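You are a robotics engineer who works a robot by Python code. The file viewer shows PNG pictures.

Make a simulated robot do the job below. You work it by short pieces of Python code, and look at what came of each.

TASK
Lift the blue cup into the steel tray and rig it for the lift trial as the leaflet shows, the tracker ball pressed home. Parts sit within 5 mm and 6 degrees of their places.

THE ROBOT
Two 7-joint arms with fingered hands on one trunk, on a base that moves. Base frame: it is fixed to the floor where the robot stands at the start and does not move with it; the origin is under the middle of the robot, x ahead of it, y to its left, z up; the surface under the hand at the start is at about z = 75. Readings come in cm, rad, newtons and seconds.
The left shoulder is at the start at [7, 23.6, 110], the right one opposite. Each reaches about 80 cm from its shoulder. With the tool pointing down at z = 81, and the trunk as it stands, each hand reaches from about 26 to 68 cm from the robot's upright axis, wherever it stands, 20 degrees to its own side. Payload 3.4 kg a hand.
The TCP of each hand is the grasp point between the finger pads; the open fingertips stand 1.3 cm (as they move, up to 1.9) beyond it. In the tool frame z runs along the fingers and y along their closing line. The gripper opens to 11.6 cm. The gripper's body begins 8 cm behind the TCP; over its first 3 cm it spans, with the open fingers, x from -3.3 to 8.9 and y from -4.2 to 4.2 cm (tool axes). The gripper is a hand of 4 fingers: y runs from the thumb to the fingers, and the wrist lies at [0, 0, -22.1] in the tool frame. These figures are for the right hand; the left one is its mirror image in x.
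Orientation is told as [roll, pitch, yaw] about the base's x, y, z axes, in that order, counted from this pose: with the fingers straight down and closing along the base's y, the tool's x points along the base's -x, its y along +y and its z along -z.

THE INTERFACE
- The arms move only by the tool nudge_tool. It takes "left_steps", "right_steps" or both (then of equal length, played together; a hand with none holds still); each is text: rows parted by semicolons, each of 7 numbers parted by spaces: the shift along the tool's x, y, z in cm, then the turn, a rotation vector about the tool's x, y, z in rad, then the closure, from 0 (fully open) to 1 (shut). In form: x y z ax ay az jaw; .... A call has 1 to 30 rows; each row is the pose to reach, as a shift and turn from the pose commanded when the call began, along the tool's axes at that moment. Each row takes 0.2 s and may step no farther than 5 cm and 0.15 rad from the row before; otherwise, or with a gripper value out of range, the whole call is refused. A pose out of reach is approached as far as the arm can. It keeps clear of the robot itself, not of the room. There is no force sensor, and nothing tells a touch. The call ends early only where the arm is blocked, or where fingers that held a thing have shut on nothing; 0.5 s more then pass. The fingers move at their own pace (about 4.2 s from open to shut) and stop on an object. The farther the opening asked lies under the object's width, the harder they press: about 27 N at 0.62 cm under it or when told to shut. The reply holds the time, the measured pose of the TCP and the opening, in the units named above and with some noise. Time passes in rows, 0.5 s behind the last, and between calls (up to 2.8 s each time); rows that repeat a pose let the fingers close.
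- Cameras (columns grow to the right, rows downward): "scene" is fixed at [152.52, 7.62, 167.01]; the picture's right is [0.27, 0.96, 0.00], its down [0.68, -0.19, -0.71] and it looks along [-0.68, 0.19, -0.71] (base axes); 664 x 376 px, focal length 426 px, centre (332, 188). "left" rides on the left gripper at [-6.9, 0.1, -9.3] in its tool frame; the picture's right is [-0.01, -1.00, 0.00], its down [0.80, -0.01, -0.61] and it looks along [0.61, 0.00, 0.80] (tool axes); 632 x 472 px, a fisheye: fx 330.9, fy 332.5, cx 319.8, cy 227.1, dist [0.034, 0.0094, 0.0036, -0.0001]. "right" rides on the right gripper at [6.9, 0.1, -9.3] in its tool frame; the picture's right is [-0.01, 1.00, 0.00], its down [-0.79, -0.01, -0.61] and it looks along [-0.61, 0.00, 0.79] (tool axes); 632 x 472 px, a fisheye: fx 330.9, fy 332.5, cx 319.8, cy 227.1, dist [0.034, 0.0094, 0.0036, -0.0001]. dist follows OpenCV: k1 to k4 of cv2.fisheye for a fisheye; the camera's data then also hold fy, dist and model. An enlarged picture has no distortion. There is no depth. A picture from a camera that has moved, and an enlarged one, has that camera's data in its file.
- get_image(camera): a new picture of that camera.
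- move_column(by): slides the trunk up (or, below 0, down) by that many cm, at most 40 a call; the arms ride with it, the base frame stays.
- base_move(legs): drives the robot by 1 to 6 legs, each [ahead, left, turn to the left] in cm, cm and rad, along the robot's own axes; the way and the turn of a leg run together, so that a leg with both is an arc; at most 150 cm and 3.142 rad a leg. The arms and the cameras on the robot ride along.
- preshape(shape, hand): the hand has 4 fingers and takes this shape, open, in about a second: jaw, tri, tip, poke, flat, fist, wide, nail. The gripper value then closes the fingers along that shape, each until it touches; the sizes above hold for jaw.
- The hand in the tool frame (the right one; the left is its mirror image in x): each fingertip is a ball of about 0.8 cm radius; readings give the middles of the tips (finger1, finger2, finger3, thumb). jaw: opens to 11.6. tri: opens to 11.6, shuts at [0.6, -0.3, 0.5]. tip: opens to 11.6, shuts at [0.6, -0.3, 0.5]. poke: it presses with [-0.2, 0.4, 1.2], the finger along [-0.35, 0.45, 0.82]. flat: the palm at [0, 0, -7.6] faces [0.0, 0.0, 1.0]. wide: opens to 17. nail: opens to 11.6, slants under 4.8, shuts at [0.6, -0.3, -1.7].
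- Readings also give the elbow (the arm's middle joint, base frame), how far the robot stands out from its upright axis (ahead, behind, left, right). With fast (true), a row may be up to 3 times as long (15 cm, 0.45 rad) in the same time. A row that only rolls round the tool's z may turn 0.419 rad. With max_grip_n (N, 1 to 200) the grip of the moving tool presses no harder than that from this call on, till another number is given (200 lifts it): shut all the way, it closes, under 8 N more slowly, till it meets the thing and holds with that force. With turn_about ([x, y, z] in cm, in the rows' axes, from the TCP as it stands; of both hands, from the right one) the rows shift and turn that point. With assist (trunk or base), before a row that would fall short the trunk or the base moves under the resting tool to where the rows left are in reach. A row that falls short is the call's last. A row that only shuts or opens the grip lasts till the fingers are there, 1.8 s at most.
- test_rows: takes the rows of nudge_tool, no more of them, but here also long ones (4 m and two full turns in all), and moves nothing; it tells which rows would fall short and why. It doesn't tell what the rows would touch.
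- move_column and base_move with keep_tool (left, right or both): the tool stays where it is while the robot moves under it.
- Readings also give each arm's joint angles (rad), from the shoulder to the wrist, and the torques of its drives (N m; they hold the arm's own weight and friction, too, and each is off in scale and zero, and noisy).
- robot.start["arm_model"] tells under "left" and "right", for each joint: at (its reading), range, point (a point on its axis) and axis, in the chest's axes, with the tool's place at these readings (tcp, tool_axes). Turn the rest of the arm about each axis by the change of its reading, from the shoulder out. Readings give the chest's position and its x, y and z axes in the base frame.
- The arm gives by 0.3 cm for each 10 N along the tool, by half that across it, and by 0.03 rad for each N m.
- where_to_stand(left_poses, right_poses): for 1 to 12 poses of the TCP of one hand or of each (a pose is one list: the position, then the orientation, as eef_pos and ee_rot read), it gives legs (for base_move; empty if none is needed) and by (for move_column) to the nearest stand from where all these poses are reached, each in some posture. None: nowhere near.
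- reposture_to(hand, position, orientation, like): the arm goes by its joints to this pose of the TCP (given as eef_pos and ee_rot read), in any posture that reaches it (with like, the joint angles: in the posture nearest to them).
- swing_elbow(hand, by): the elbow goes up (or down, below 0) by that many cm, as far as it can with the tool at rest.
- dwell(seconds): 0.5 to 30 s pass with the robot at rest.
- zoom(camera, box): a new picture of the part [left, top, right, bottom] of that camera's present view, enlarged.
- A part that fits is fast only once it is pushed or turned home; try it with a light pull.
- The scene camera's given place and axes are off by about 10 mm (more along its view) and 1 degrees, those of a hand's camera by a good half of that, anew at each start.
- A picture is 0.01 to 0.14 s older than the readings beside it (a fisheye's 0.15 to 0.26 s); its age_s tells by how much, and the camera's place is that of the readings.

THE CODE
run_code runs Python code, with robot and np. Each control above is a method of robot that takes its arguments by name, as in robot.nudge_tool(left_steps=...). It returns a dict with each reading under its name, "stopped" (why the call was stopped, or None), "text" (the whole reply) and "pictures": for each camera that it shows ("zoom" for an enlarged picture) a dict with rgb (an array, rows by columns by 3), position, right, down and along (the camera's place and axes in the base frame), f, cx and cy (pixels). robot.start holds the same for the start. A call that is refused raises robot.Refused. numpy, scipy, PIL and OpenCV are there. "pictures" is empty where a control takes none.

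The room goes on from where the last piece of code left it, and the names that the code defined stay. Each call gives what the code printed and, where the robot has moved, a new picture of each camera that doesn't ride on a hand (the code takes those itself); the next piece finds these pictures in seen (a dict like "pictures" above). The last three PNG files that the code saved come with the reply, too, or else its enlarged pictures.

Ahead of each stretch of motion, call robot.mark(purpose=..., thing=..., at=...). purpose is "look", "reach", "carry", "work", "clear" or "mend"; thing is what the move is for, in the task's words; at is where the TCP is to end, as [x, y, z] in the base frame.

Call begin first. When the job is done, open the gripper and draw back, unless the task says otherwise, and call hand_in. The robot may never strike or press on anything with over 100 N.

Request:
begin()

```text
The code runs in /workdir/runs/start0.
time_s: 0.0
left_eef_pos: [32.32, 43.35, 105.55]
left_ee_rot: [-0.002, 0.002, 0.0]
left_grip_width: 11.58
left_shape: jaw
left_fingertips: [[-1.91, 6.68, 0.51], [1.88, 6.61, 0.54], [1.93, -6.59, 0.46], [-1.87, -6.65, 0.48]]
left_joint angles: [0.478, 2.265, -0.295, 1.984, -0.906, 1.562, -1.431]
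left_joint torques: [2.64, 4.86, 6.73, -2.26, 0.06, -0.01, -0.05]
left_elbow: [1.66, 45.42, 126.19]
right_eef_pos: [47.1, 5.47, 109.04]
right_ee_rot: [-0.002, 0.001, 0.001]
right_grip_width: 11.59
right_shape: jaw
right_fingertips: [[1.91, 6.5, 0.5], [-1.93, 6.67, 0.55], [-1.89, -6.54, 0.55], [1.87, -6.64, 0.48]]
right_joint angles: [1.972, -0.059, -1.422, 0.979, -1.293, 1.887, 2.684]
right_joint torques: [13.19, 3.16, 4.49, -1.94, -0.09, -0.14, 0.03]
right_elbow: [31.92, -18.9, 120.89]
trunk travel left (down, up): [-60.7, 33.3]
robot x, y, heading: [0.1, -0.05, 0.001]
stands out: [51.9, 26.3, 52.2, 29.0]
chest position: [0.19, 0.14, 110.04]
chest axes: [[1.0, 0.0, -0.0021], [0.0, 1.0, -0.0017], [0.0021, 0.0017, 1.0]]
at 0 s; pictures: scene
```

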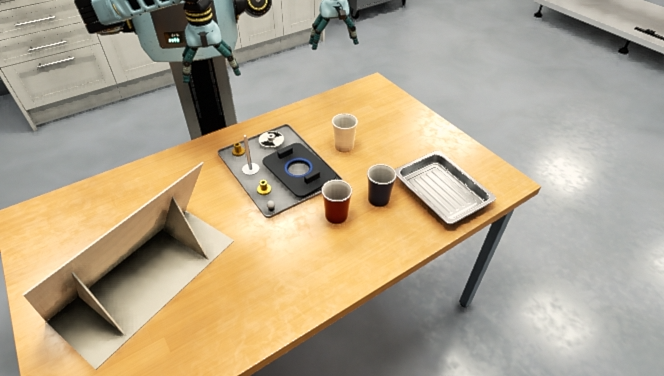

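```python
from PIL import Image
import cv2
print(robot.start.keys())
print(robot.start['arm_model'])
def save(p,name,s=1):
    im=Image.fromarray(np.asarray(p['rgb']).astype(np.uint8))
    if s!=1: im=im.resize((int(im.width*s),int(im.height*s)),Image.LANCZOS)
    im.save(name)
L0=robot.get_image(camera='left')['pictures']['left']
R0=robot.get_image(camera='right')['pictures']['right']
Z0=robot.zoom(camera='scene',box=[200,100,420,240])['pictures']['zoom']
save(L0,'L0.png',1.5);save(R0,'R0.png',1.5);save(Z0,'Z0.png')
for p in (L0,R0,Z0): print({k:v for k,v in p.items() if k!='rgb'},p['rgb'].shape)
```

```text
dict_keys(['stopped', 'text', 'time_s', 'left_eef_pos', 'left_ee_rot', 'left_grip_width', 'left_shape', 'left_fingertips', 'left_joint angles', 'left_joint torques', 'left_elbow', 'right_eef_pos', 'right_ee_rot', 'right_grip_width', 'right_shape', 'right_fingertips', 'right_joint angles', 'right_joint torques', 'right_elbow', 'trunk travel left (down, up)', 'robot x, y, heading', 'stands out', 'chest position', 'chest axes', 'pictures', 'arm_model'])
{'left': {'at': [0.47752, 2.26491, -0.29479, 1.98426, -0.90652, 1.56242, -1.43152], 'range': [[-1.15192, 2.96706], [-0.40143, 2.56563], [-2.56563, 2.56563], [0.03491, 2.51327], [-2.86234, 2.86234], [-2.00713, 2.00713], [-3.00197, 3.00197]], 'point': [[6.77, 16.73, 0.05], [6.77, 23.42, 0.06], [4.35, 29.72, 4.73], [1.42, 44.95, 16.32], [11.36, 45.83, 18.04], [31.8, 42.97, 17.93], [31.82, 42.98, 12.43]], 'axis': [[0.0, -1.0, -0.0017], [0.8872, -0.0008, 0.4614], [0.2952, -0.7676, -0.5689], [0.0815, 0.6135, -0.7855], [-0.9903, 0.1386, 0.0054], [0.1386, 0.9903, 0.003], [-0.0032, -0.0025, 1.0]], 'slides': [False, False, False, False, False, False, False], 'tcp': [31.87, 43.03, -4.21], 'tool_axes': [[-1.0, -0.0002, -0.0032], [-0.0002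, 1.0, 0.0025], [0.0032, 0.0025, -1.0]]}, 'right': {'at': [1.97257, -0.05986, -1.42227, 0.97843, -1.29346, 1.88653, 2.68379], 'range': [[-1.15192, 2.96706], [-0.40143, 2.56563], [-2.56563, 2.56563], [0.03491, 2.51327], [-2.86234, 2.86234], [-2.00713, 2.00713], [-3.00197, 3.00197]], 'point': [[6.77, -17.11, -0.01], [6.77, -23.8, -0.02], [14.3, -23.31, 3.2], [31.55, -19.35, 11.04], [37.99, -12.51, 14.84], [46.64, 5.07, 21.32], [46.66, 5.08, 15.82]], 'axis': [[0.0, -1.0, -0.0017], [0.3929, 0.0016, -0.9196], [0.9179, 0.0592, 0.3923], [-0.3804, -0.1492, 0.9127], [0.4192, 0.8519, 0.314], [-0.897, 0.442, -0.0017], [0.0031, 0.0025, -1.0]], 'slides': [False, False, False, False, False, False, False], 'tcp': [46.71, 5.12, -0.82], 'tool_axes': [[-1.0, 0.0, -0.0031], [0.0, 1.0, 0.0025], [0.0031, 0.0025, -1.0]]}}
{'position': array([ 39.14,  43.41, 114.7 ]), 'right': array([ 0.0074, -1.    ,  0.0013]), 'down': array([-0.7949, -0.0052,  0.6068]), 'along': array([-0.6068, -0.0055, -0.7948]), 'f': 330.9, 'cx': 319.8, 'cy': 227.1, 'fy': 332.5, 'dist': array([ 0.034 ,  0.0094,  0.0036, -0.0001]), 'model': 'fisheye', 'age_s': 0.232} (472, 632, 3)
{'position': array([ 40.21,   5.52, 118.17]), 'right': array([ 9.8e-03,  1.0e+00, -8.0e-04]), 'down': array([ 0.7944, -0.0072,  0.6074]), 'along': array([ 0.6074, -0.0066, -0.7944]), 'f': 330.9, 'cx': 319.8, 'cy': 227.1, 'fy': 332.5, 'dist': array([ 0.034 ,  0.0094,  0.0036, -0.0001]), 'model': 'fisheye', 'age_s': 0.164} (472, 632, 3)
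{'position': array([152.52,   7.62, 167.01]), 'right': array([0.2707, 0.9627, 0.    ]), 'down': array([ 0.6806, -0.1914, -0.7072]), 'along': array([-0.6808,  0.1915, -0.707 ]), 'f': 1145.5, 'cx': 391.1, 'cy': 236.3, 'age_s': 0.079} (376, 664, 3)
at 0 s; pictures: L0.png, R0.png, Z0.png
```

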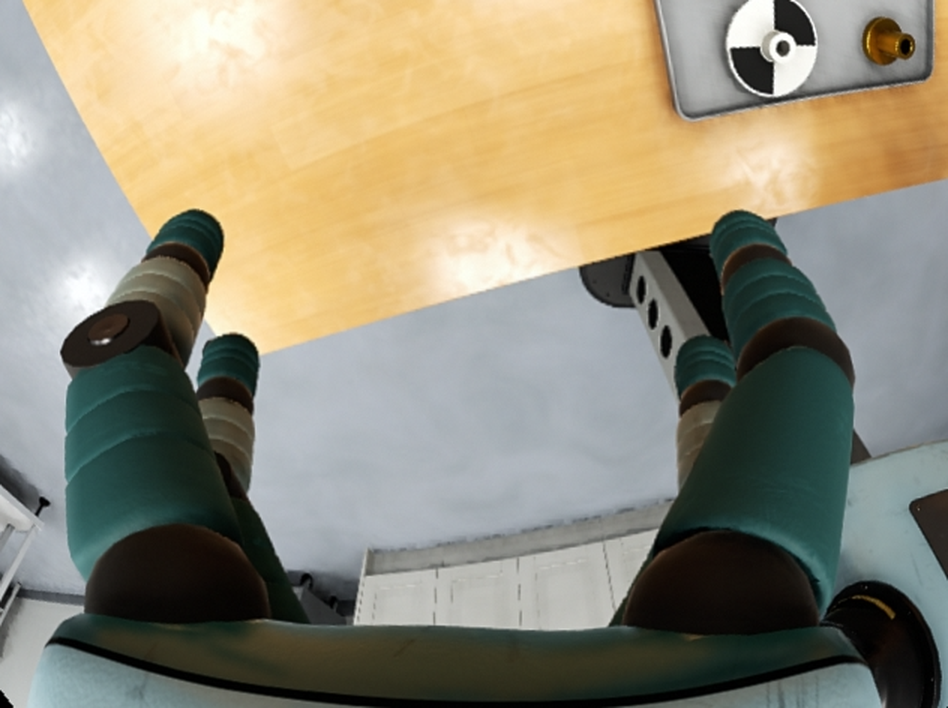

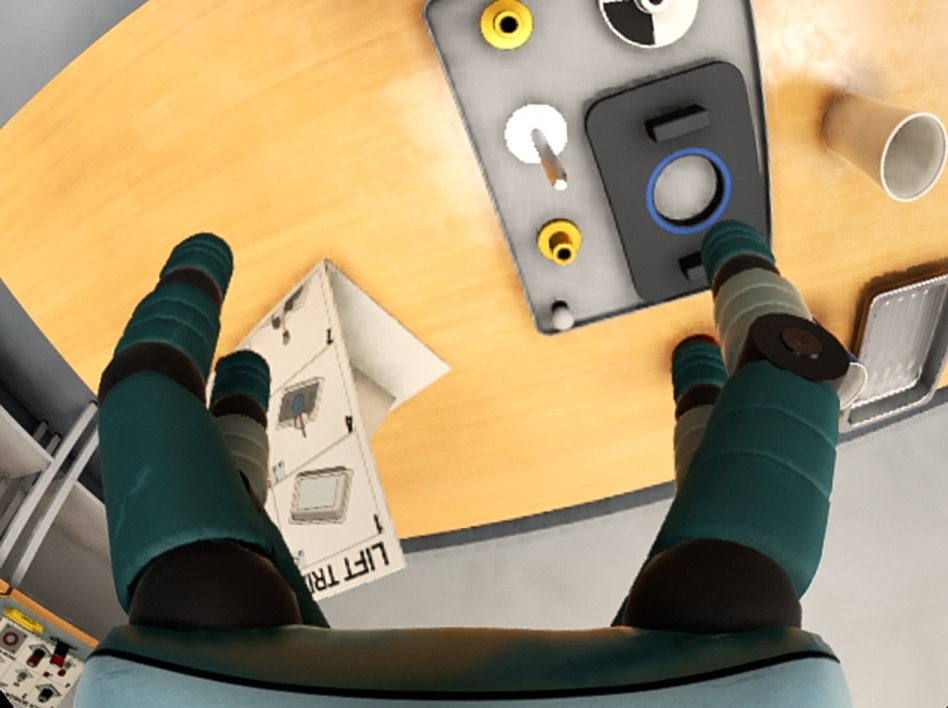

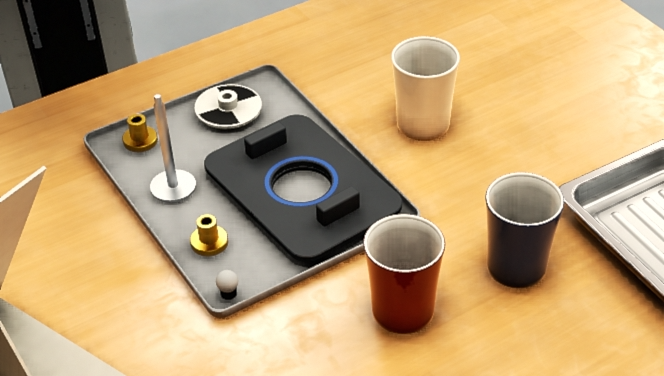

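```python
Z1=robot.zoom(camera='right',box=[130,160,330,410])['pictures']['zoom']
Z2=robot.zoom(camera='scene',box=[0,140,260,376])['pictures']['zoom']
Z3=robot.zoom(camera='scene',box=[310,100,510,240])['pictures']['zoom']
save(Z1,'Z1.png',1.5);save(Z2,'Z2.png',1.5);save(Z3,'Z3.png',1.5)
for p in (Z1,Z2,Z3): print({k:v for k,v in p.items() if k!='rgb'},p['rgb'].shape)
S0=robot.start['pictures']['scene'];print({k:v for k,v in S0.items() if k!='rgb'})
```

```text
{'position': array([ 40.21,   5.52, 118.17]), 'right': array([ 9.8e-03,  1.0e+00, -8.0e-04]), 'down': array([ 0.7944, -0.0072,  0.6074]), 'along': array([ 0.6074, -0.0066, -0.7944]), 'f': 697.9, 'cx': 550.9, 'cy': 158.2, 'age_s': 0.164} (632, 632, 3)
{'position': array([152.52,   7.62, 167.01]), 'right': array([0.2707, 0.9627, 0.    ]), 'down': array([ 0.6806, -0.1914, -0.7072]), 'along': array([-0.6808,  0.1915, -0.707 ]), 'f': 679.5, 'cx': 528.9, 'cy': 76.5, 'age_s': 0.079} (376, 664, 3)
{'position': array([152.52,   7.62, 167.01]), 'right': array([0.2707, 0.9627, 0.    ]), 'down': array([ 0.6806, -0.1914, -0.7072]), 'along': array([-0.6808,  0.1915, -0.707 ]), 'f': 1145.5, 'cx': 122.5, 'cy': 236.3, 'age_s': 0.079} (376, 664, 3)
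{'position': array([152.52,   7.62, 167.01]), 'right': array([0.2707, 0.9627, 0.    ]), 'down': array([ 0.6806, -0.1914, -0.7072]), 'along': array([-0.6808,  0.1915, -0.707 ]), 'f': 426.5, 'cx': 332.0, 'cy': 188.0, 'age_s': 0.079}
at 0 s; pictures: Z1.png, Z2.png, Z3.png
```

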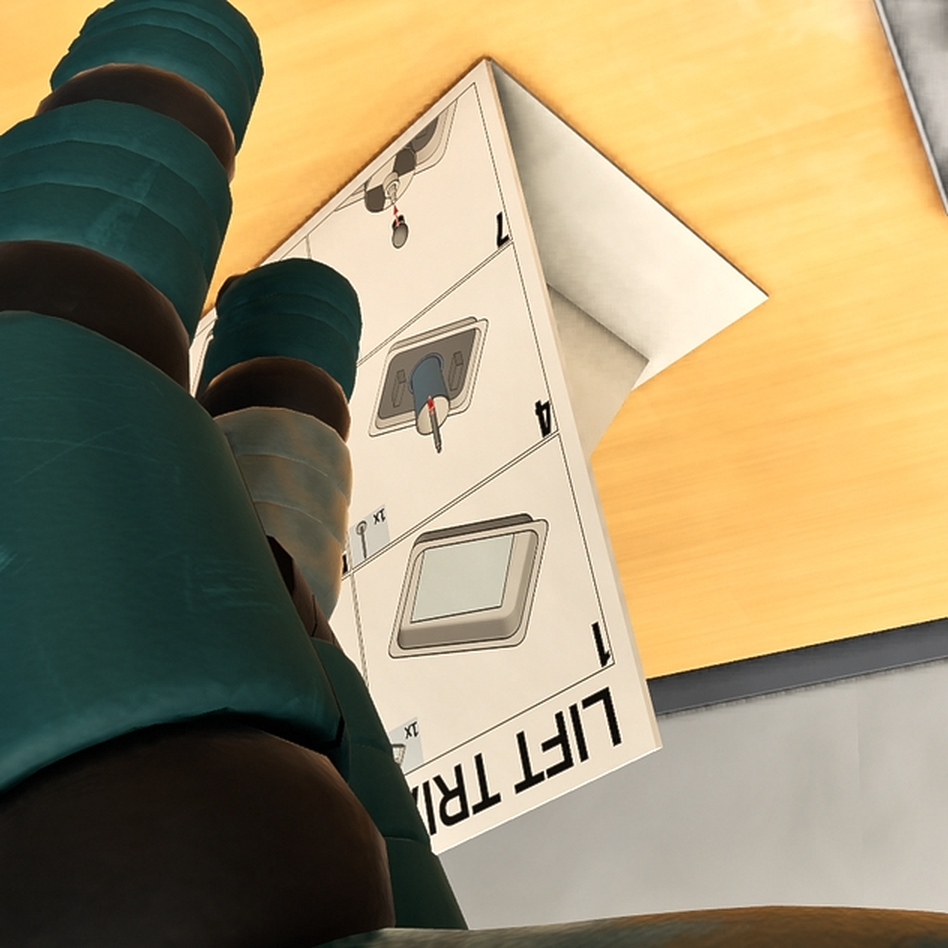

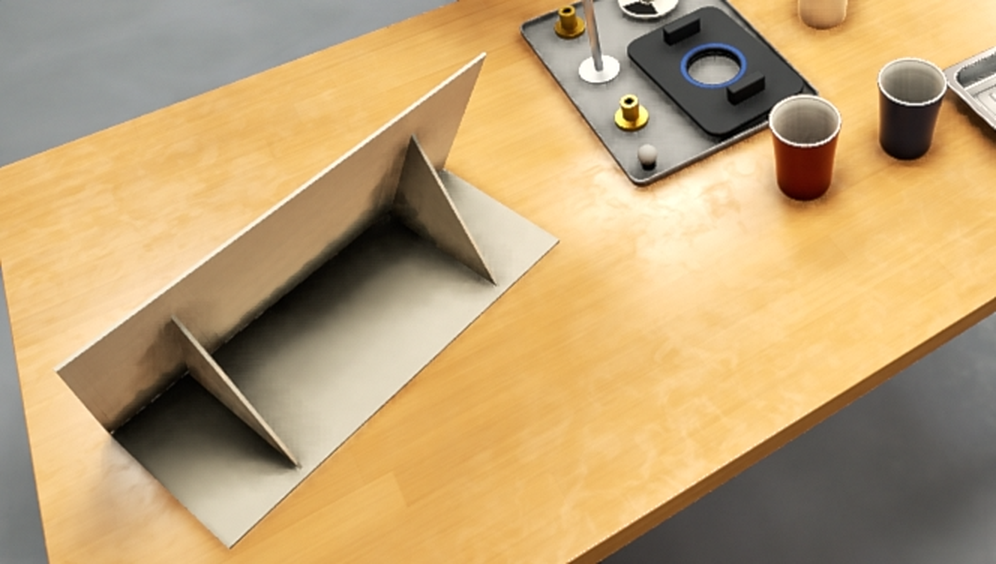

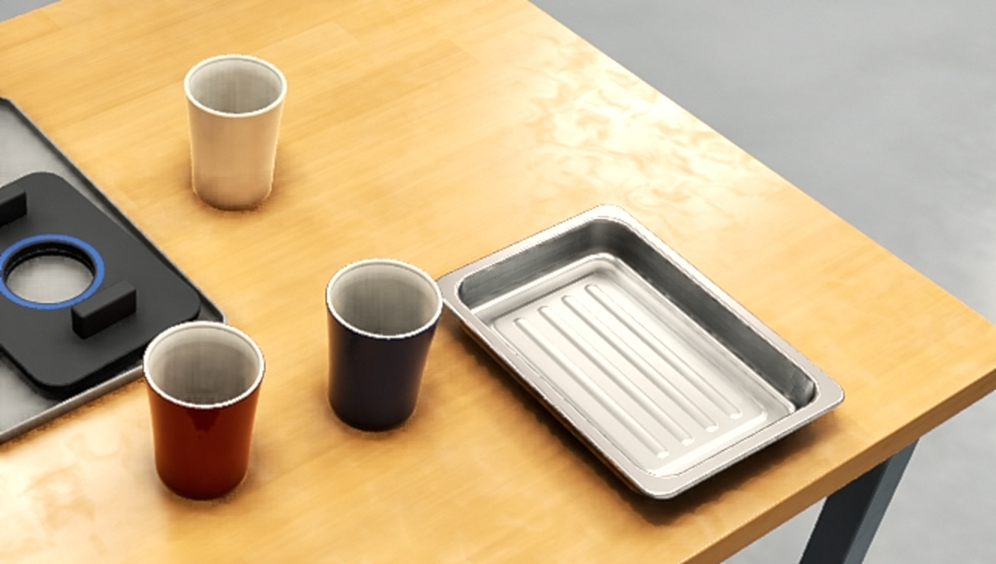

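```python
from scipy.spatial.transform import Rotation as Rot
np.set_printoptions(precision=2,suppress=True,linewidth=150)
def ray(p,u,v):
    if p.get('model')=='fisheye':
        K=np.array([[p['f'],0,p['cx']],[0,p['fy'],p['cy']],[0,0,1]])
        x,y=cv2.fisheye.undistortPoints(np.array([[[u,v]]],float),K,np.array(p['dist'],float))[0,0]
    else:
        x,y=(u-p['cx'])/p['f'],(v-p['cy'])/p.get('fy',p['f'])
    d=x*np.array(p['right'])+y*np.array(p['down'])+np.array(p['along'])
    return np.array(p['position'],float),d/np.linalg.norm(d)
def hit(p,u,v,z):
    o,d=ray(p,u,v);return o+d*(z-o[2])/d[2]
def proj(p,X):
    X=np.atleast_2d(np.array(X,float))-np.array(p['position'])
    c=np.stack([X@np.array(p['right']),X@np.array(p['down']),X@np.array(p['along'])],1)
    if p.get('model')=='fisheye':
        r=np.hypot(c[:,0],c[:,1]);th=np.arctan2(r,c[:,2]);k=p['dist']
        td=th*(1+k[0]*th**2+k[1]*th**4+k[2]*th**6+k[3]*th**8)
        s=td/np.maximum(r,1e-9)
        return np.stack([p['cx']+p['f']*c[:,0]*s,p['cy']+p['fy']*c[:,1]*s],1)
    return np.stack([p['cx']+p['f']*c[:,0]/c[:,2],p['cy']+p.get('fy',p['f'])*c[:,1]/c[:,2]],1)
def tri(*obs):
    A=np.zeros((3,3));b=np.zeros(3);rs=[]
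    for p,u,v in obs:
        o,d=ray(p,u,v);M=np.eye(3)-np.outer(d,d);A+=M;b+=M@o;rs.append((o,M))
    X=np.linalg.solve(A,b)
    return X,[round(float(np.linalg.norm(M@(X-o))),2) for o,M in rs]
# triangulate
print('stand back corner',tri((Z1,768/1.5,296/1.5),(Z2,559/1.5,241/1.5)))
print('leaflet top',tri((Z1,661/1.5,748/1.5),(Z2,485/1.5,54/1.5)))
print('rod top',tri((R0,560/1.5,184/1.5),(Z0,158,96)))
print('ball',tri((R0,563/1.5,319/1.5),(Z0,227,280)))
print('brass1 top',tri((R0,563/1.5,254/1.5),(Z0,206,219)))
print('brass2 top',tri((R0,509/1.5,23/1.5),(Z0,136,118),(L0,905/1.5,46/1.5)))
print('disc top',tri((L0,783/1.5,47/1.5),(Z0,227,94)))
print('ring',tri((R0,689/1.5,191/1.5),(Z0,301,180)))
print('white cup',tri((R0,915/1.5,156/1.5),(Z0,425,57)))
for n,(u,v) in dict(a=(559,241),b=(231,547),c=(110,433)).items(): print(n,hit(Z2,u/1.5,v/1.5,75))
print('front',hit(Z1,487/1.5,58/1.5,75))
for n,(u,v) in dict(t1=(379,73),t2=(541,187),t3=(0,210),t4=(250,376)).items(): print(n,hit(S0,u,v,75))
for n,(u,v,z) in dict(blue=(384,298,85.5),red=(204,365,85.5),white=(235,86,85.5),tr1=(610,203,79),tr2=(850,393,79),tr3=(660,503,79),tr4=(430,285,79)).items(): print(n,hit(Z3,u/1.5,v/1.5,z))
```

```text
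stand back corner (array([76.73,  1.73, 75.56]), [0.27, 0.27])
leaflet top (array([ 73.56,  -0.6 , 101.53]), [0.48, 0.48])
rod top (array([50.28, 10.11, 89.61]), [0.12, 0.12])
ball (array([68.33, 13.37, 77.95]), [0.13, 0.13])
brass1 top (array([60.25, 12.55, 79.59]), [0.05, 0.05])
brass2 top (array([41.24,  7.77, 78.97]), [0.17, 1.04, 1.15])
disc top (array([38.53, 19.49, 78.33]), [1.12, 1.12])
ring (array([54.65, 24.21, 77.52]), [0.08, 0.08])
white cup (array([46.51, 41.43, 85.59]), [0.33, 0.33])
a [76.24  1.42 75.  ]
b [103.04 -30.83  75.  ]
c [ 88.08 -43.32  75.  ]
front [ 62.71 -10.32  75.  ]
t1 [ 3.81 69.85 75.  ]
t2 [80.81 94.2  75.  ]
t3 [ 46.53 -62.64  75.  ]
t4 [113.43   0.58  75.  ]
blue [72.46 44.57 85.5 ]
red [75.35 30.73 85.5 ]
white [46.07 41.8  85.5 ]
tr1 [60.55 68.67 79.  ]
tr2 [84.27 75.86 79.  ]
tr3 [89.86 58.24 79.  ]
tr4 [65.66 51.37 79.  ]
at 0 s; pictures: none, as the robot has not moved
```

```python
from scipy.spatial.transform import Slerp
from PIL import ImageDraw
RD=np.diag([-1.,1,-1])
def Rm(rpy): return Rot.from_euler('xyz',rpy).as_matrix()@RD
def rpy(R): return Rot.from_matrix(R@RD).as_euler('xyz')
ST=dict(robot.start)
def upd(r):
    global ST
    for k,v in r.items(): ST[k]=v
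    return r
def pose(h): return np.array(ST[h+'_eef_pos'],float),Rm(ST[h+'_ee_rot'])
CAM={}
for h,p in (('left',L0),('right',R0)):
    P,R=pose(h)
    CAM[h]=dict(position=R.T@(p['position']-P),right=R.T@p['right'],down=R.T@p['down'],along=R.T@p['along'])
def vcam(h,P,R):
    q=dict(L0 if h=='left' else R0);c=CAM[h]
    q['position']=P+R@c['position']
    for k in ('right','down','along'): q[k]=R@c[k]
    return q
A=np.array([62.7,-10.3,75.3]);B=np.array([88.5,-43.3,75.3]);D=np.array([73.56,-0.6,101.5]);C=B+D-A
def loop(pts,n=10): return np.concatenate([np.linspace(pts[i],pts[(i+1)%len(pts)],n) for i in range(len(pts))])
im=Image.fromarray(R0['rgb']);dr=ImageDraw.Draw(im)
for (P,o,col) in (([40,-25,110],[0,-0.45,0.0],'red'),([40,-30,110],[0,-0.5,0.12],'blue'),([42,-18,112],[0,-0.45,-0.08],'green')):
    q=vcam('right',np.array(P,float),Rm(o));uv=proj(q,loop([A,B,C,D]));dr.line([tuple(x) for x in uv],fill=col,width=2);print(q['position'],q['along'])
im.save('v.png')
Z4=robot.zoom(camera='scene',box=[60,0,380,180])['pictures']['zoom'];save(Z4,'Z4.png',1.5)
Z5=robot.zoom(camera='left',box=[360,100,632,400])['pictures']['zoom'];save(Z5,'Z5.png',1.3)
```

```text
[ 29.82 -24.96 115.21] [ 0.89 -0.01 -0.45]
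[ 29.64 -31.21 114.7 ] [ 0.91  0.1  -0.41]
[ 31.86 -17.15 117.21] [ 0.89 -0.08 -0.45]
at 0 s; pictures: v.png, Z4.png, Z5.png
```

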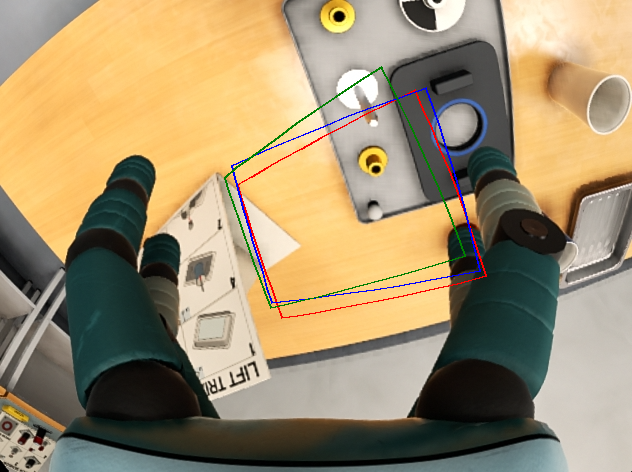

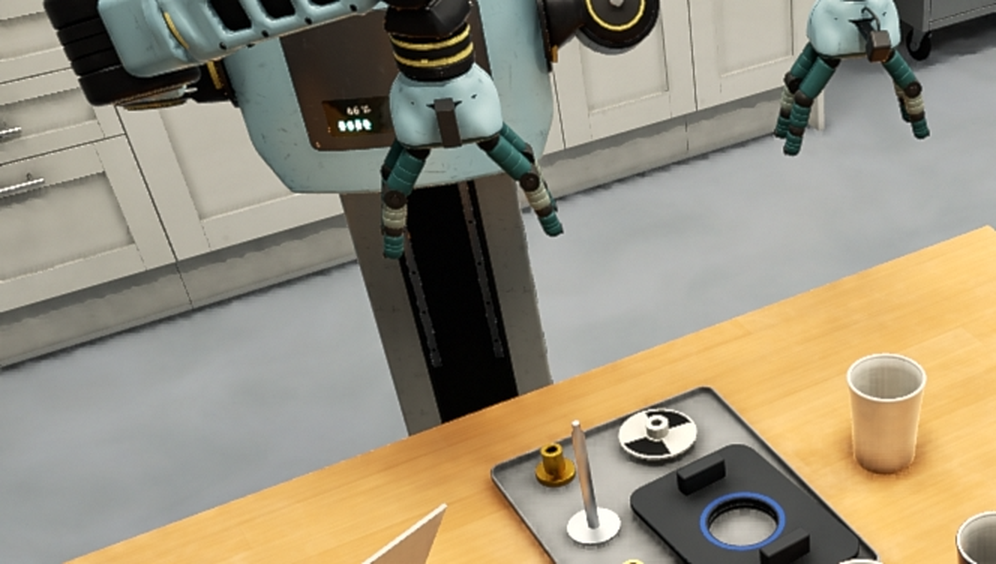

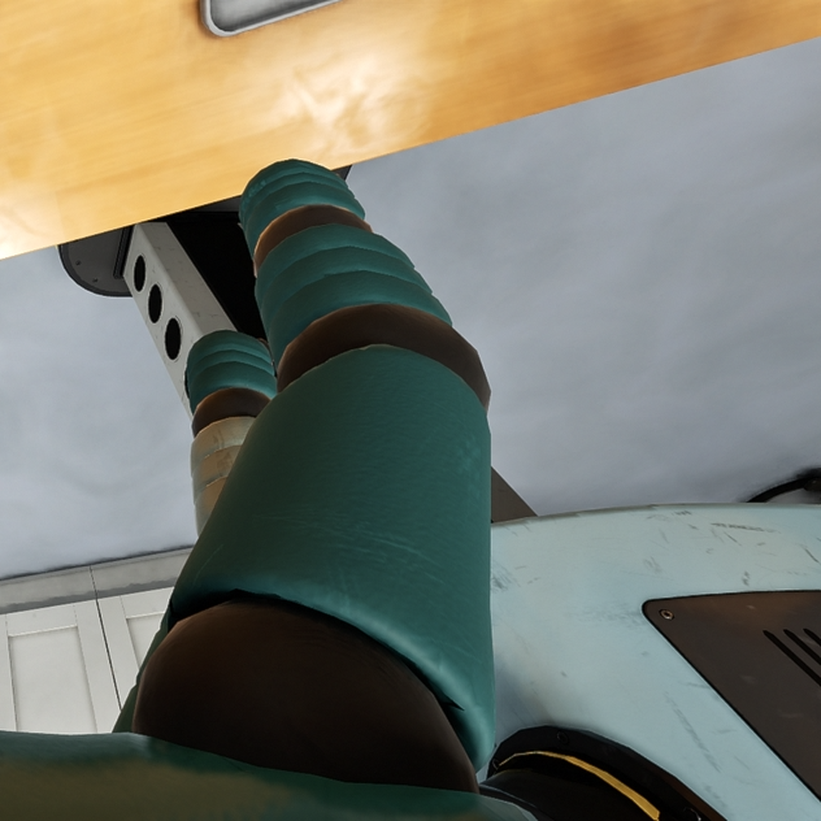

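```python
from scipy.interpolate import PchipInterpolator
JAW={'left':0.0,'right':0.0}
CMD={h:pose(h) for h in ('left','right')}
def resync():
    for h in ('left','right'): CMD[h]=pose(h)
def plan(h,wps,step=3.5,astep=0.12,n=None,blend=0.0):
    """wps: list of (P,R,jaw). returns list of (P,R,jaw) rows, with rounded corners"""
    P0,R0_=CMD[h];pts=[(P0,R0_,JAW[h])]
    for w in wps:
        P,R,j=w
        pts.append((np.array(P,float),pts[-1][1] if R is None else R,pts[-1][2] if j is None else j))
    seg=[max(np.linalg.norm(b[0]-a[0])/step,Rot.from_matrix(a[1].T@b[1]).magnitude()/astep,1e-3) for a,b in zip(pts,pts[1:])]
    s=np.r_[0,np.cumsum(seg)]
    N=n or max(1,int(np.ceil(s[-1]-1e-6)))
    sl=Slerp(s,Rot.from_matrix([p[1] for p in pts]));PP=np.array([p[0] for p in pts]);JJ=[p[2] for p in pts]
    f=lambda t:np.array([np.interp(t,s,PP[:,k]) for k in range(3)])
    out=[]
    for t in np.linspace(0,s[-1],N+1)[1:]:
        t=min(t,s[-1]);w=min(blend,t,s[-1]-t)
        P=np.mean([f(t+d) for d in np.linspace(-w,w,9)],0)
        out.append((P,sl([t]).as_matrix()[0],float(np.interp(t,s,JJ))))
    return out
def rows(h,pl):
    P0,R0_=CMD[h]
    return '; '.join(' '.join('%.4f'%x for x in np.r_[R0_.T@(P-P0),Rot.from_matrix(R0_.T@R).as_rotvec(),j]) for P,R,j in pl)
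def show(h):
    print(h,'pos',np.array(ST[h+'_eef_pos']),'cmd',CMD[h][0],'rot',ST[h+'_ee_rot'],'w',ST[h+'_grip_width'],'\n  q',ST[h+'_joint angles'],'tq',ST[h+'_joint torques'],'elbow',ST[h+'_elbow'],'chest',ST['chest position'],'t',ST['time_s'])
def run(pls,**kw):
    N=len(next(iter(pls.values())));r=None
    for i in range(0,N,30):
        a={h+'_steps':rows(h,pl[i:i+30]) for h,pl in pls.items()}
        r=upd(robot.nudge_tool(**a,**kw))
        for h,pl in pls.items():
            e=pl[i:i+30][-1];CMD[h]=(e[0],e[1]);JAW[h]=e[2]
        if r['stopped']:
            print('STOPPED',r['stopped'],r['text'][:600])
            for h in pls: CMD[h]=pose(h)
            break
    for h in pls: show(h)
    return r
def test(h,pl):
    if len(pl)>30: pl=[pl[int(round(i))] for i in np.linspace(0,len(pl)-1,30)]
    r=robot.test_rows(**{h+'_steps':rows(h,pl)});print(r['text']);return r
pl=plan('right',[([43,-28,110],Rm([0,-0.42,0.2]),0)],step=4)
test('right',pl);
```

```text
every row is in reach
right fingertips at the last pose, as now bent (base frame): [[40.1, -21.9, 108.7], [43.5, -21.2, 110.2], [46.1, -34.2, 110.2], [42.7, -34.9, 108.6]]
at 0 s; pictures: scene
```

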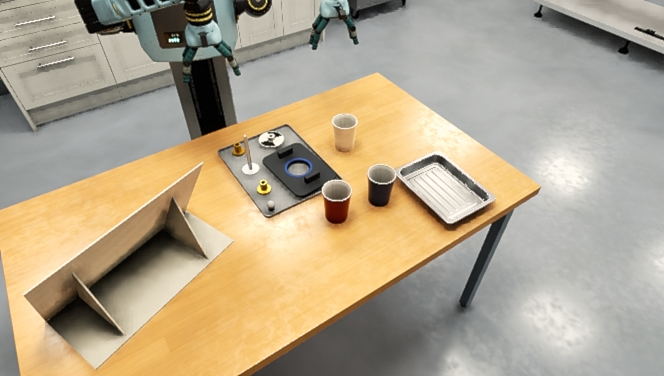

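```python
def zoom(cam,box): return robot.zoom(camera=cam,box=[int(round(b)) for b in box])['pictures']['zoom']
def img(cam): return robot.get_image(camera=cam)['pictures'][cam]
RA=zoom('right',[280,0,520,240]);RB=zoom('right',[310,55,420,165]);RC=zoom('right',[325,135,425,235]);RD_=zoom('right',[370,30,550,210]);RE=zoom('right',[300,0,380,80])
LA=zoom('left',[470,0,630,100])
save(RA,'RA.png',1.5);save(RC,'RC.png',1.5);save(LA,'LA.png',1.5)
```

```text
at 0 s; pictures: RA.png, RC.png, LA.png
```

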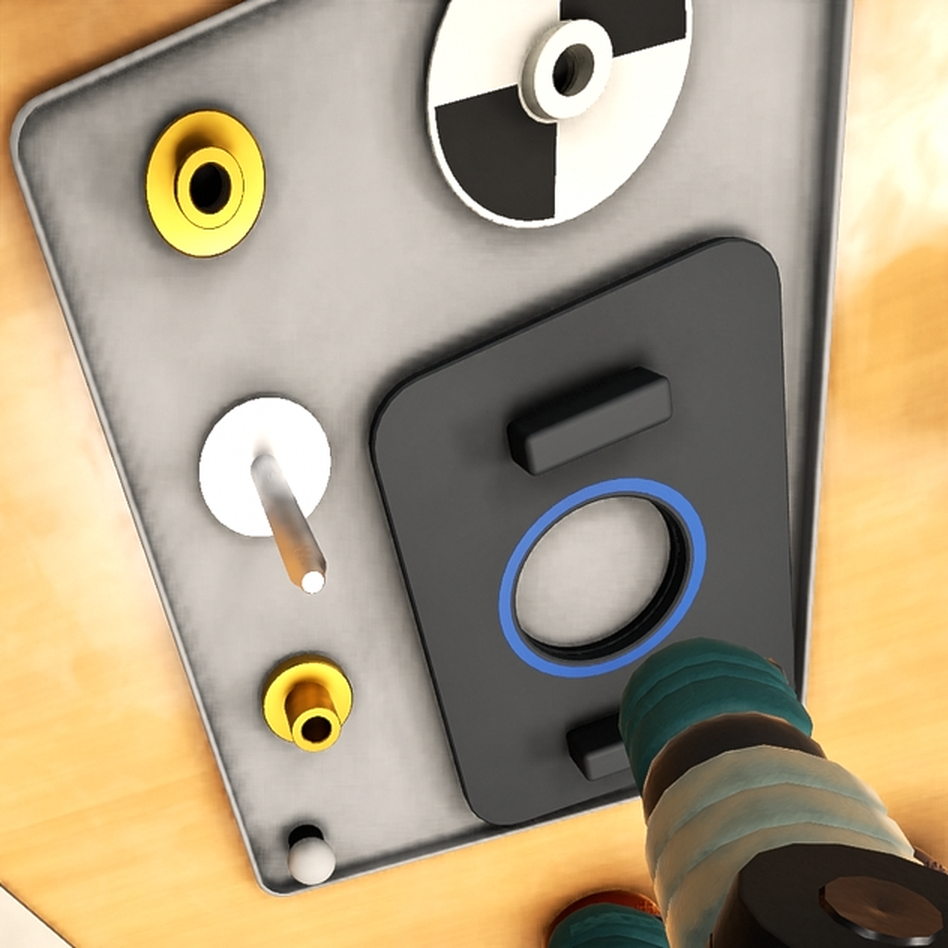

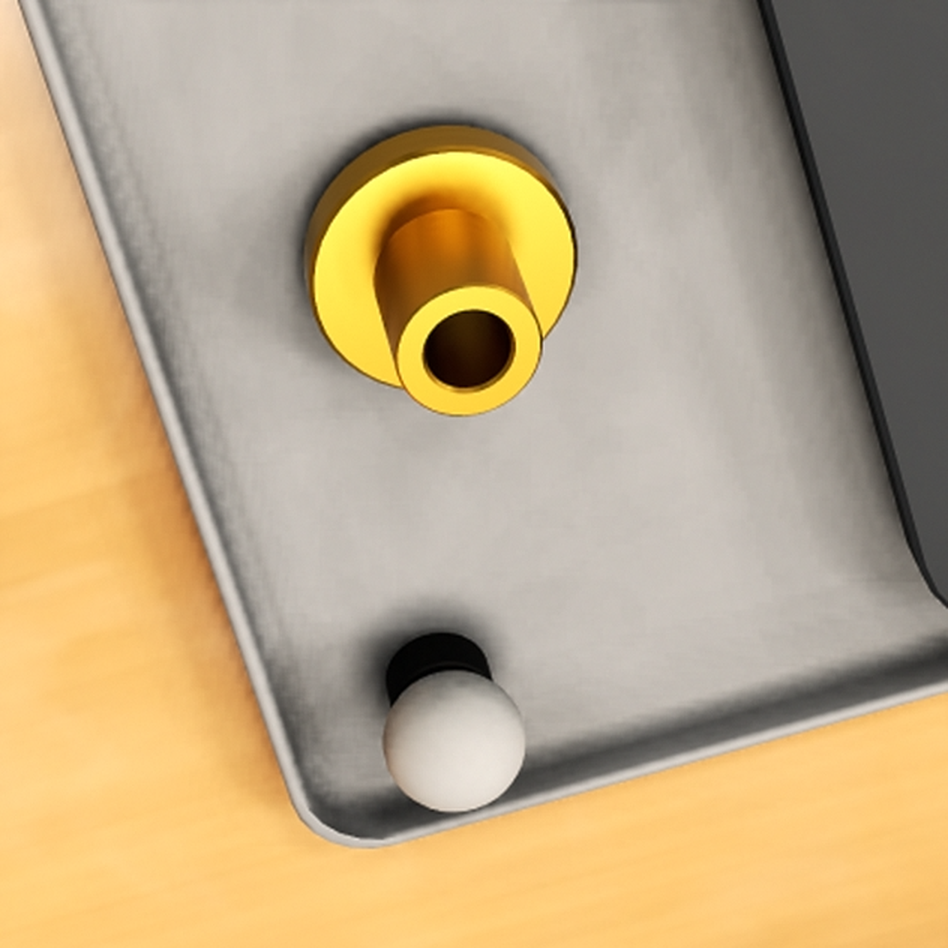

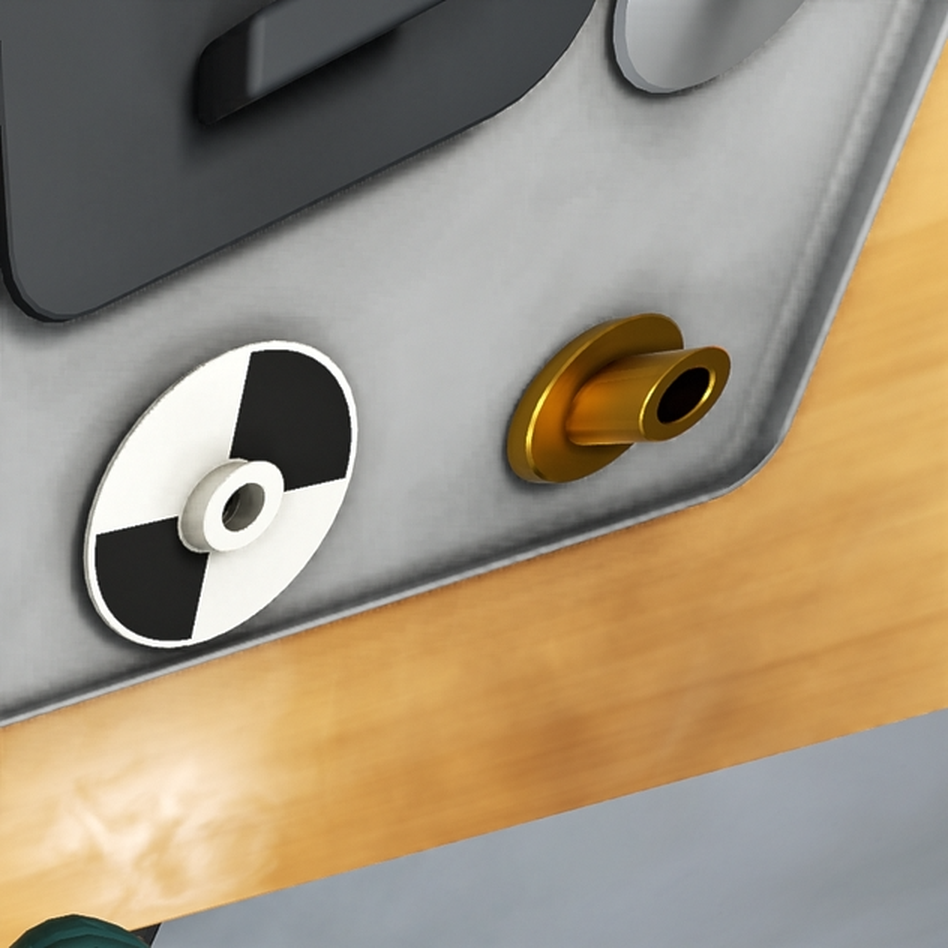

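```python
robot.mark(purpose='look',thing='leaflet',at=[43,-28,110])
run({'right':pl})
R1=img('right');save(R1,'R1.png',1.5)
```

```text
right pos [ 42.83 -27.88 110.  ] cmd [ 43. -28. 110.] rot [0.001, -0.423, 0.197] w 11.59 
  q [2.14, 1.299, -1.487, 2.086, -1.361, 1.691, 2.203] tq [7.47, -2.62, 5.23, -2.65, -0.24, -0.39, -0.01] elbow [15.24, -49.47, 115.69] chest [0.26, -0.02, 109.91] t 3.2
at 3 s; pictures: scene, R1.png
```

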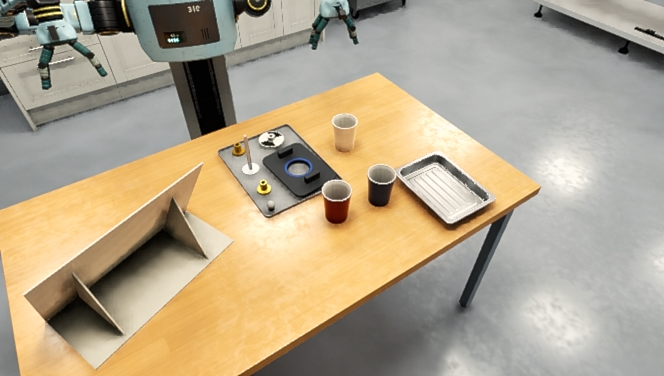

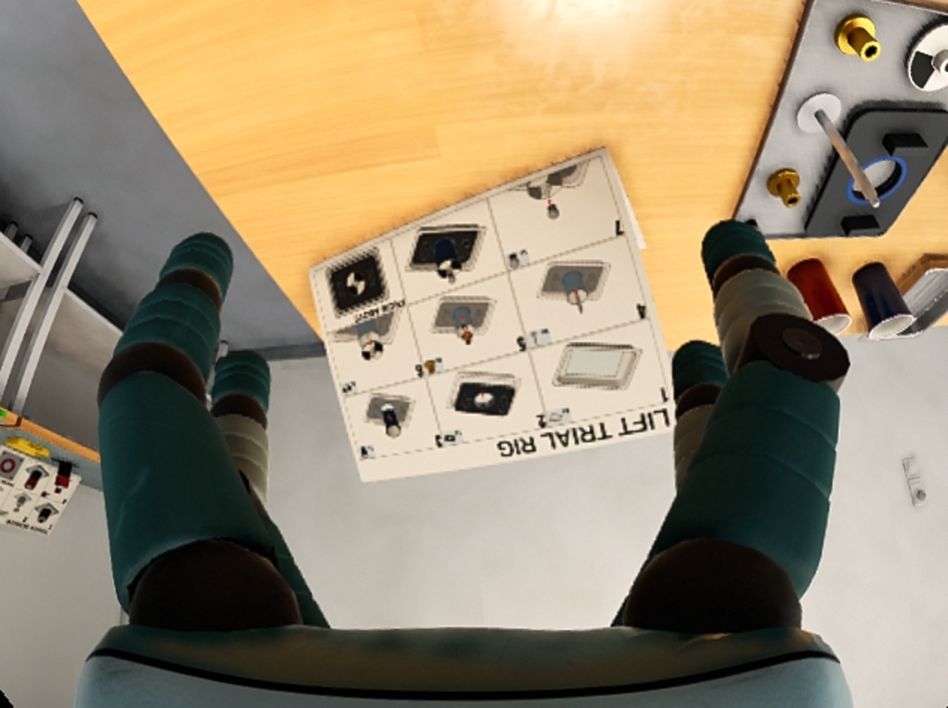

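```python
cor=[(682,432),(361,481),(309,269),(607,146)] # TL,TR,BR,BL
print(tri((R1,607/1.5,146/1.5),(Z1,487/1.5,58/1.5)))
def nrm(p,u,v):
    o,d=ray(p,u,v);return np.array([d@p['right'],d@p['down']])/(d@p['along'])
W,H=2100,1485
Hn=cv2.getPerspectiveTransform(np.float32([[0,0],[W,0],[W,H],[0,H]]),np.float32([nrm(R1,u/1.5,v/1.5) for u,v in cor]))
out=np.zeros((H,W,3),np.uint8)
for x0 in (195,280,365):
    for y0 in (85,160,235):
        z=zoom('right',[x0,y0,x0+100,y0+100])
        K=np.array([[z['f'],0,z['cx']],[0,z['f'],z['cy']],[0,0,1]])
        w=cv2.warpPerspective(z['rgb'],K@Hn,(W,H),flags=cv2.INTER_CUBIC|cv2.WARP_INVERSE_MAP)
        m=cv2.warpPerspective(np.pad(np.ones((624,624),np.uint8),4),K@Hn,(W,H),flags=cv2.INTER_NEAREST|cv2.WARP_INVERSE_MAP)
        out[m>0]=w[m>0]
LEAF=out
Image.fromarray(out).resize((1400,990),Image.LANCZOS).save('leaf.png')
Image.fromarray(out[130:1060,650:2100]).save('leaf1.png');Image.fromarray(out[1000:,0:2100]).resize((1575,364),Image.LANCZOS).save('leaf2.png')
```

```text
(array([ 62.81, -10.42,  74.65]), [0.07, 0.07])
at 3 s; pictures: leaf.png, leaf1.png, leaf2.png
```

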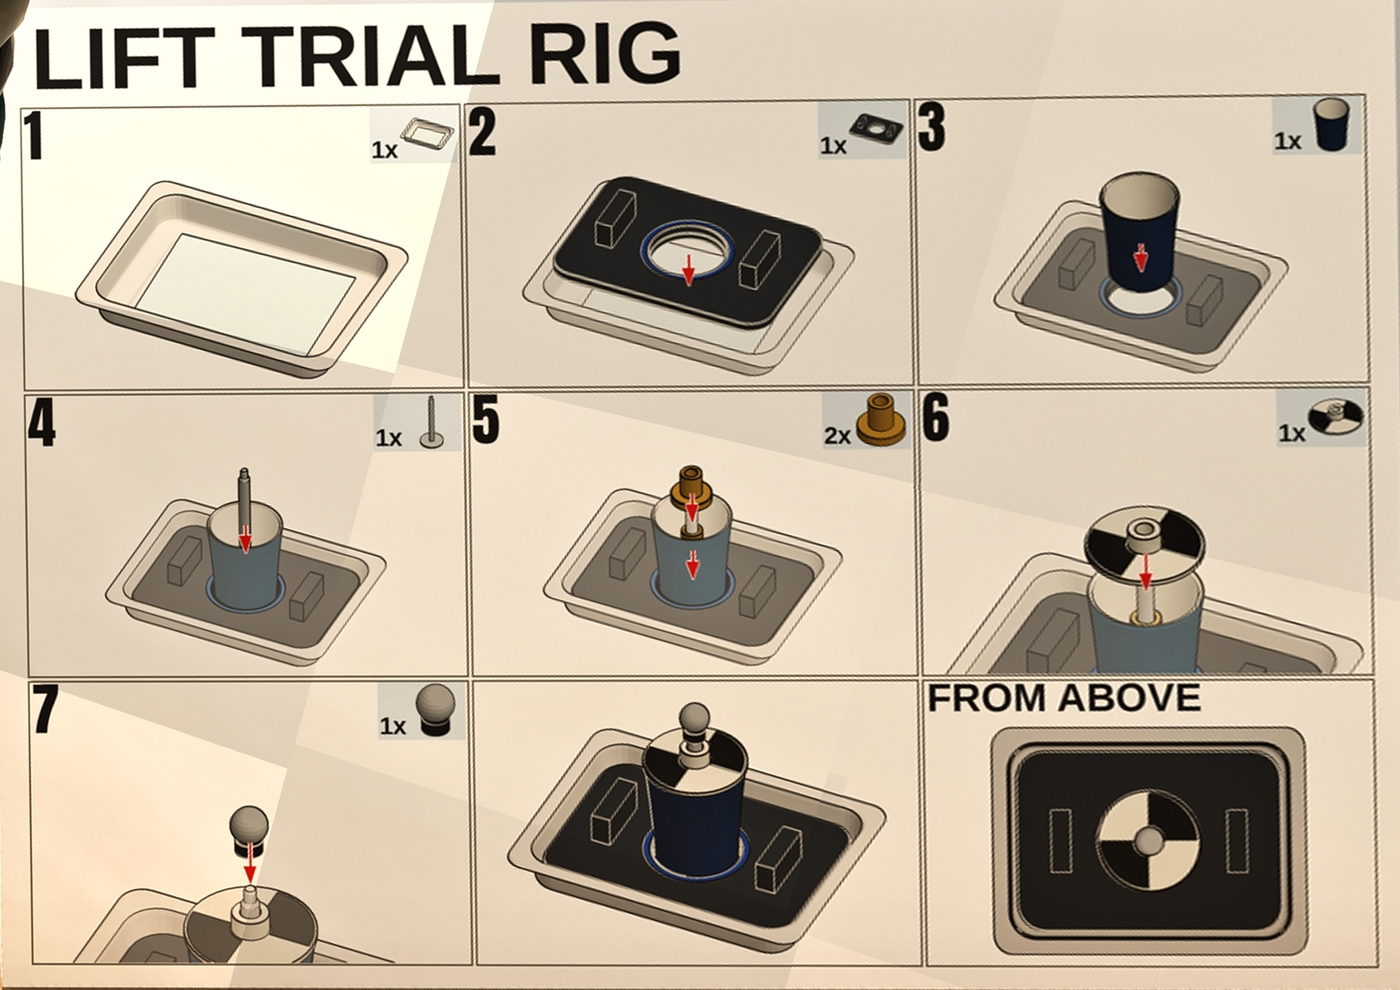

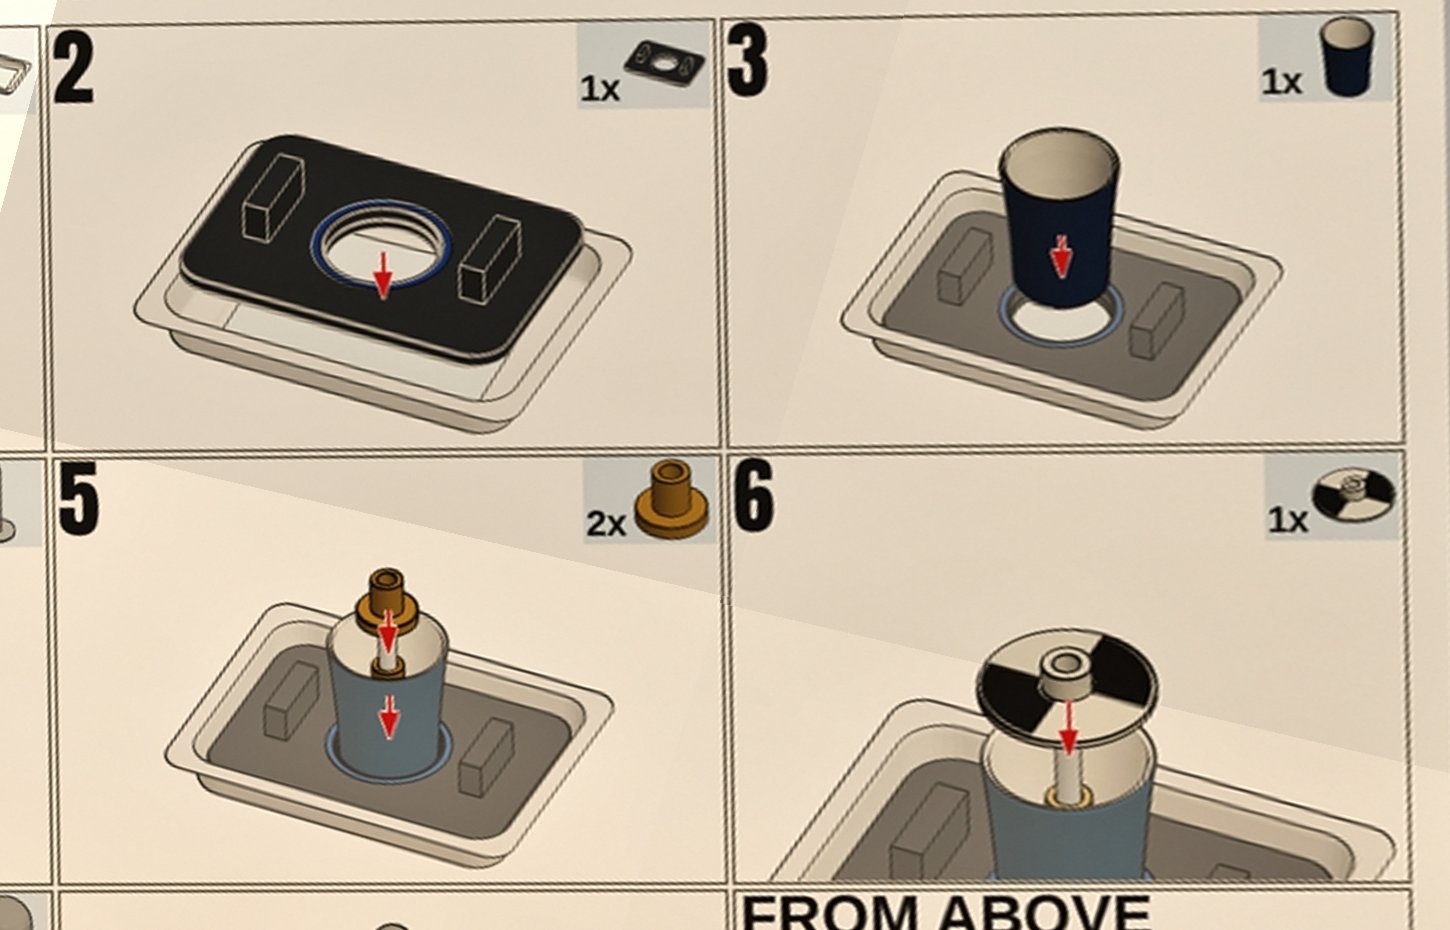

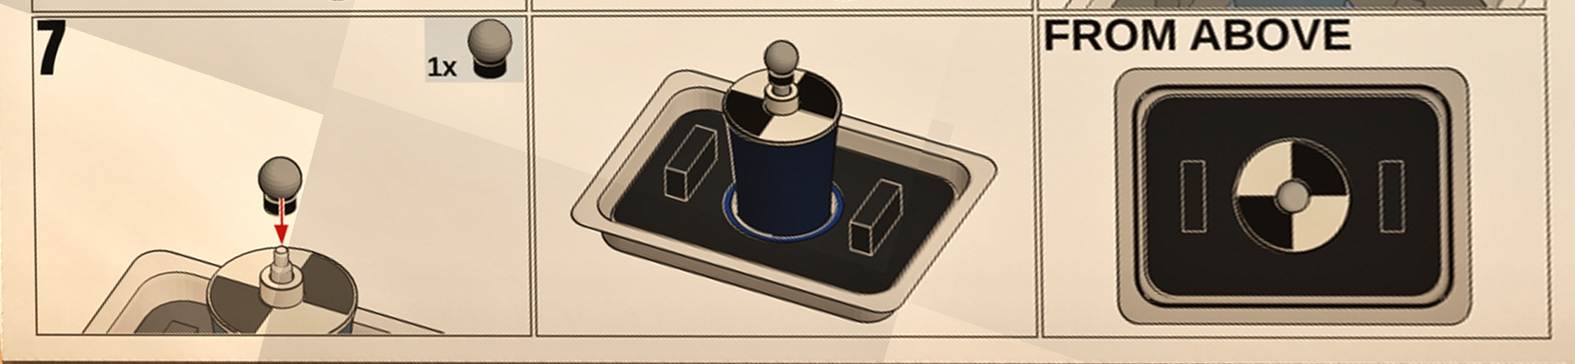

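```python
def zoom_at(cam,X,half,ref=None):
    ref=ref or (S0 if cam=='scene' else img(cam))
    u,v=proj(ref,X)[0]
    hy=half*376/664 if cam=='scene' else half
    Wd,Hd=(664,376) if cam=='scene' else (632,472)
    u=min(max(u,half),Wd-half);v=min(max(v,hy),Hd-hy)
    return zoom(cam,[u-half,v-hy,u+half,v+hy])
SA=zoom_at('scene',[46,13,81],48);SB=zoom_at('scene',[63,15,77],48);SC=zoom_at('scene',[54.6,24.2,77.5],55)
R1A=zoom('right',[512,0,632,120]);R1B=zoom('right',[480,70,632,222]);R1C=zoom('right',[530,80,610,160])
save(SA,'a.png',2);save(SB,'b.png',2);save(SC,'c.png',2)
```

```text
at 3 s; pictures: a.png, b.png, c.png
```

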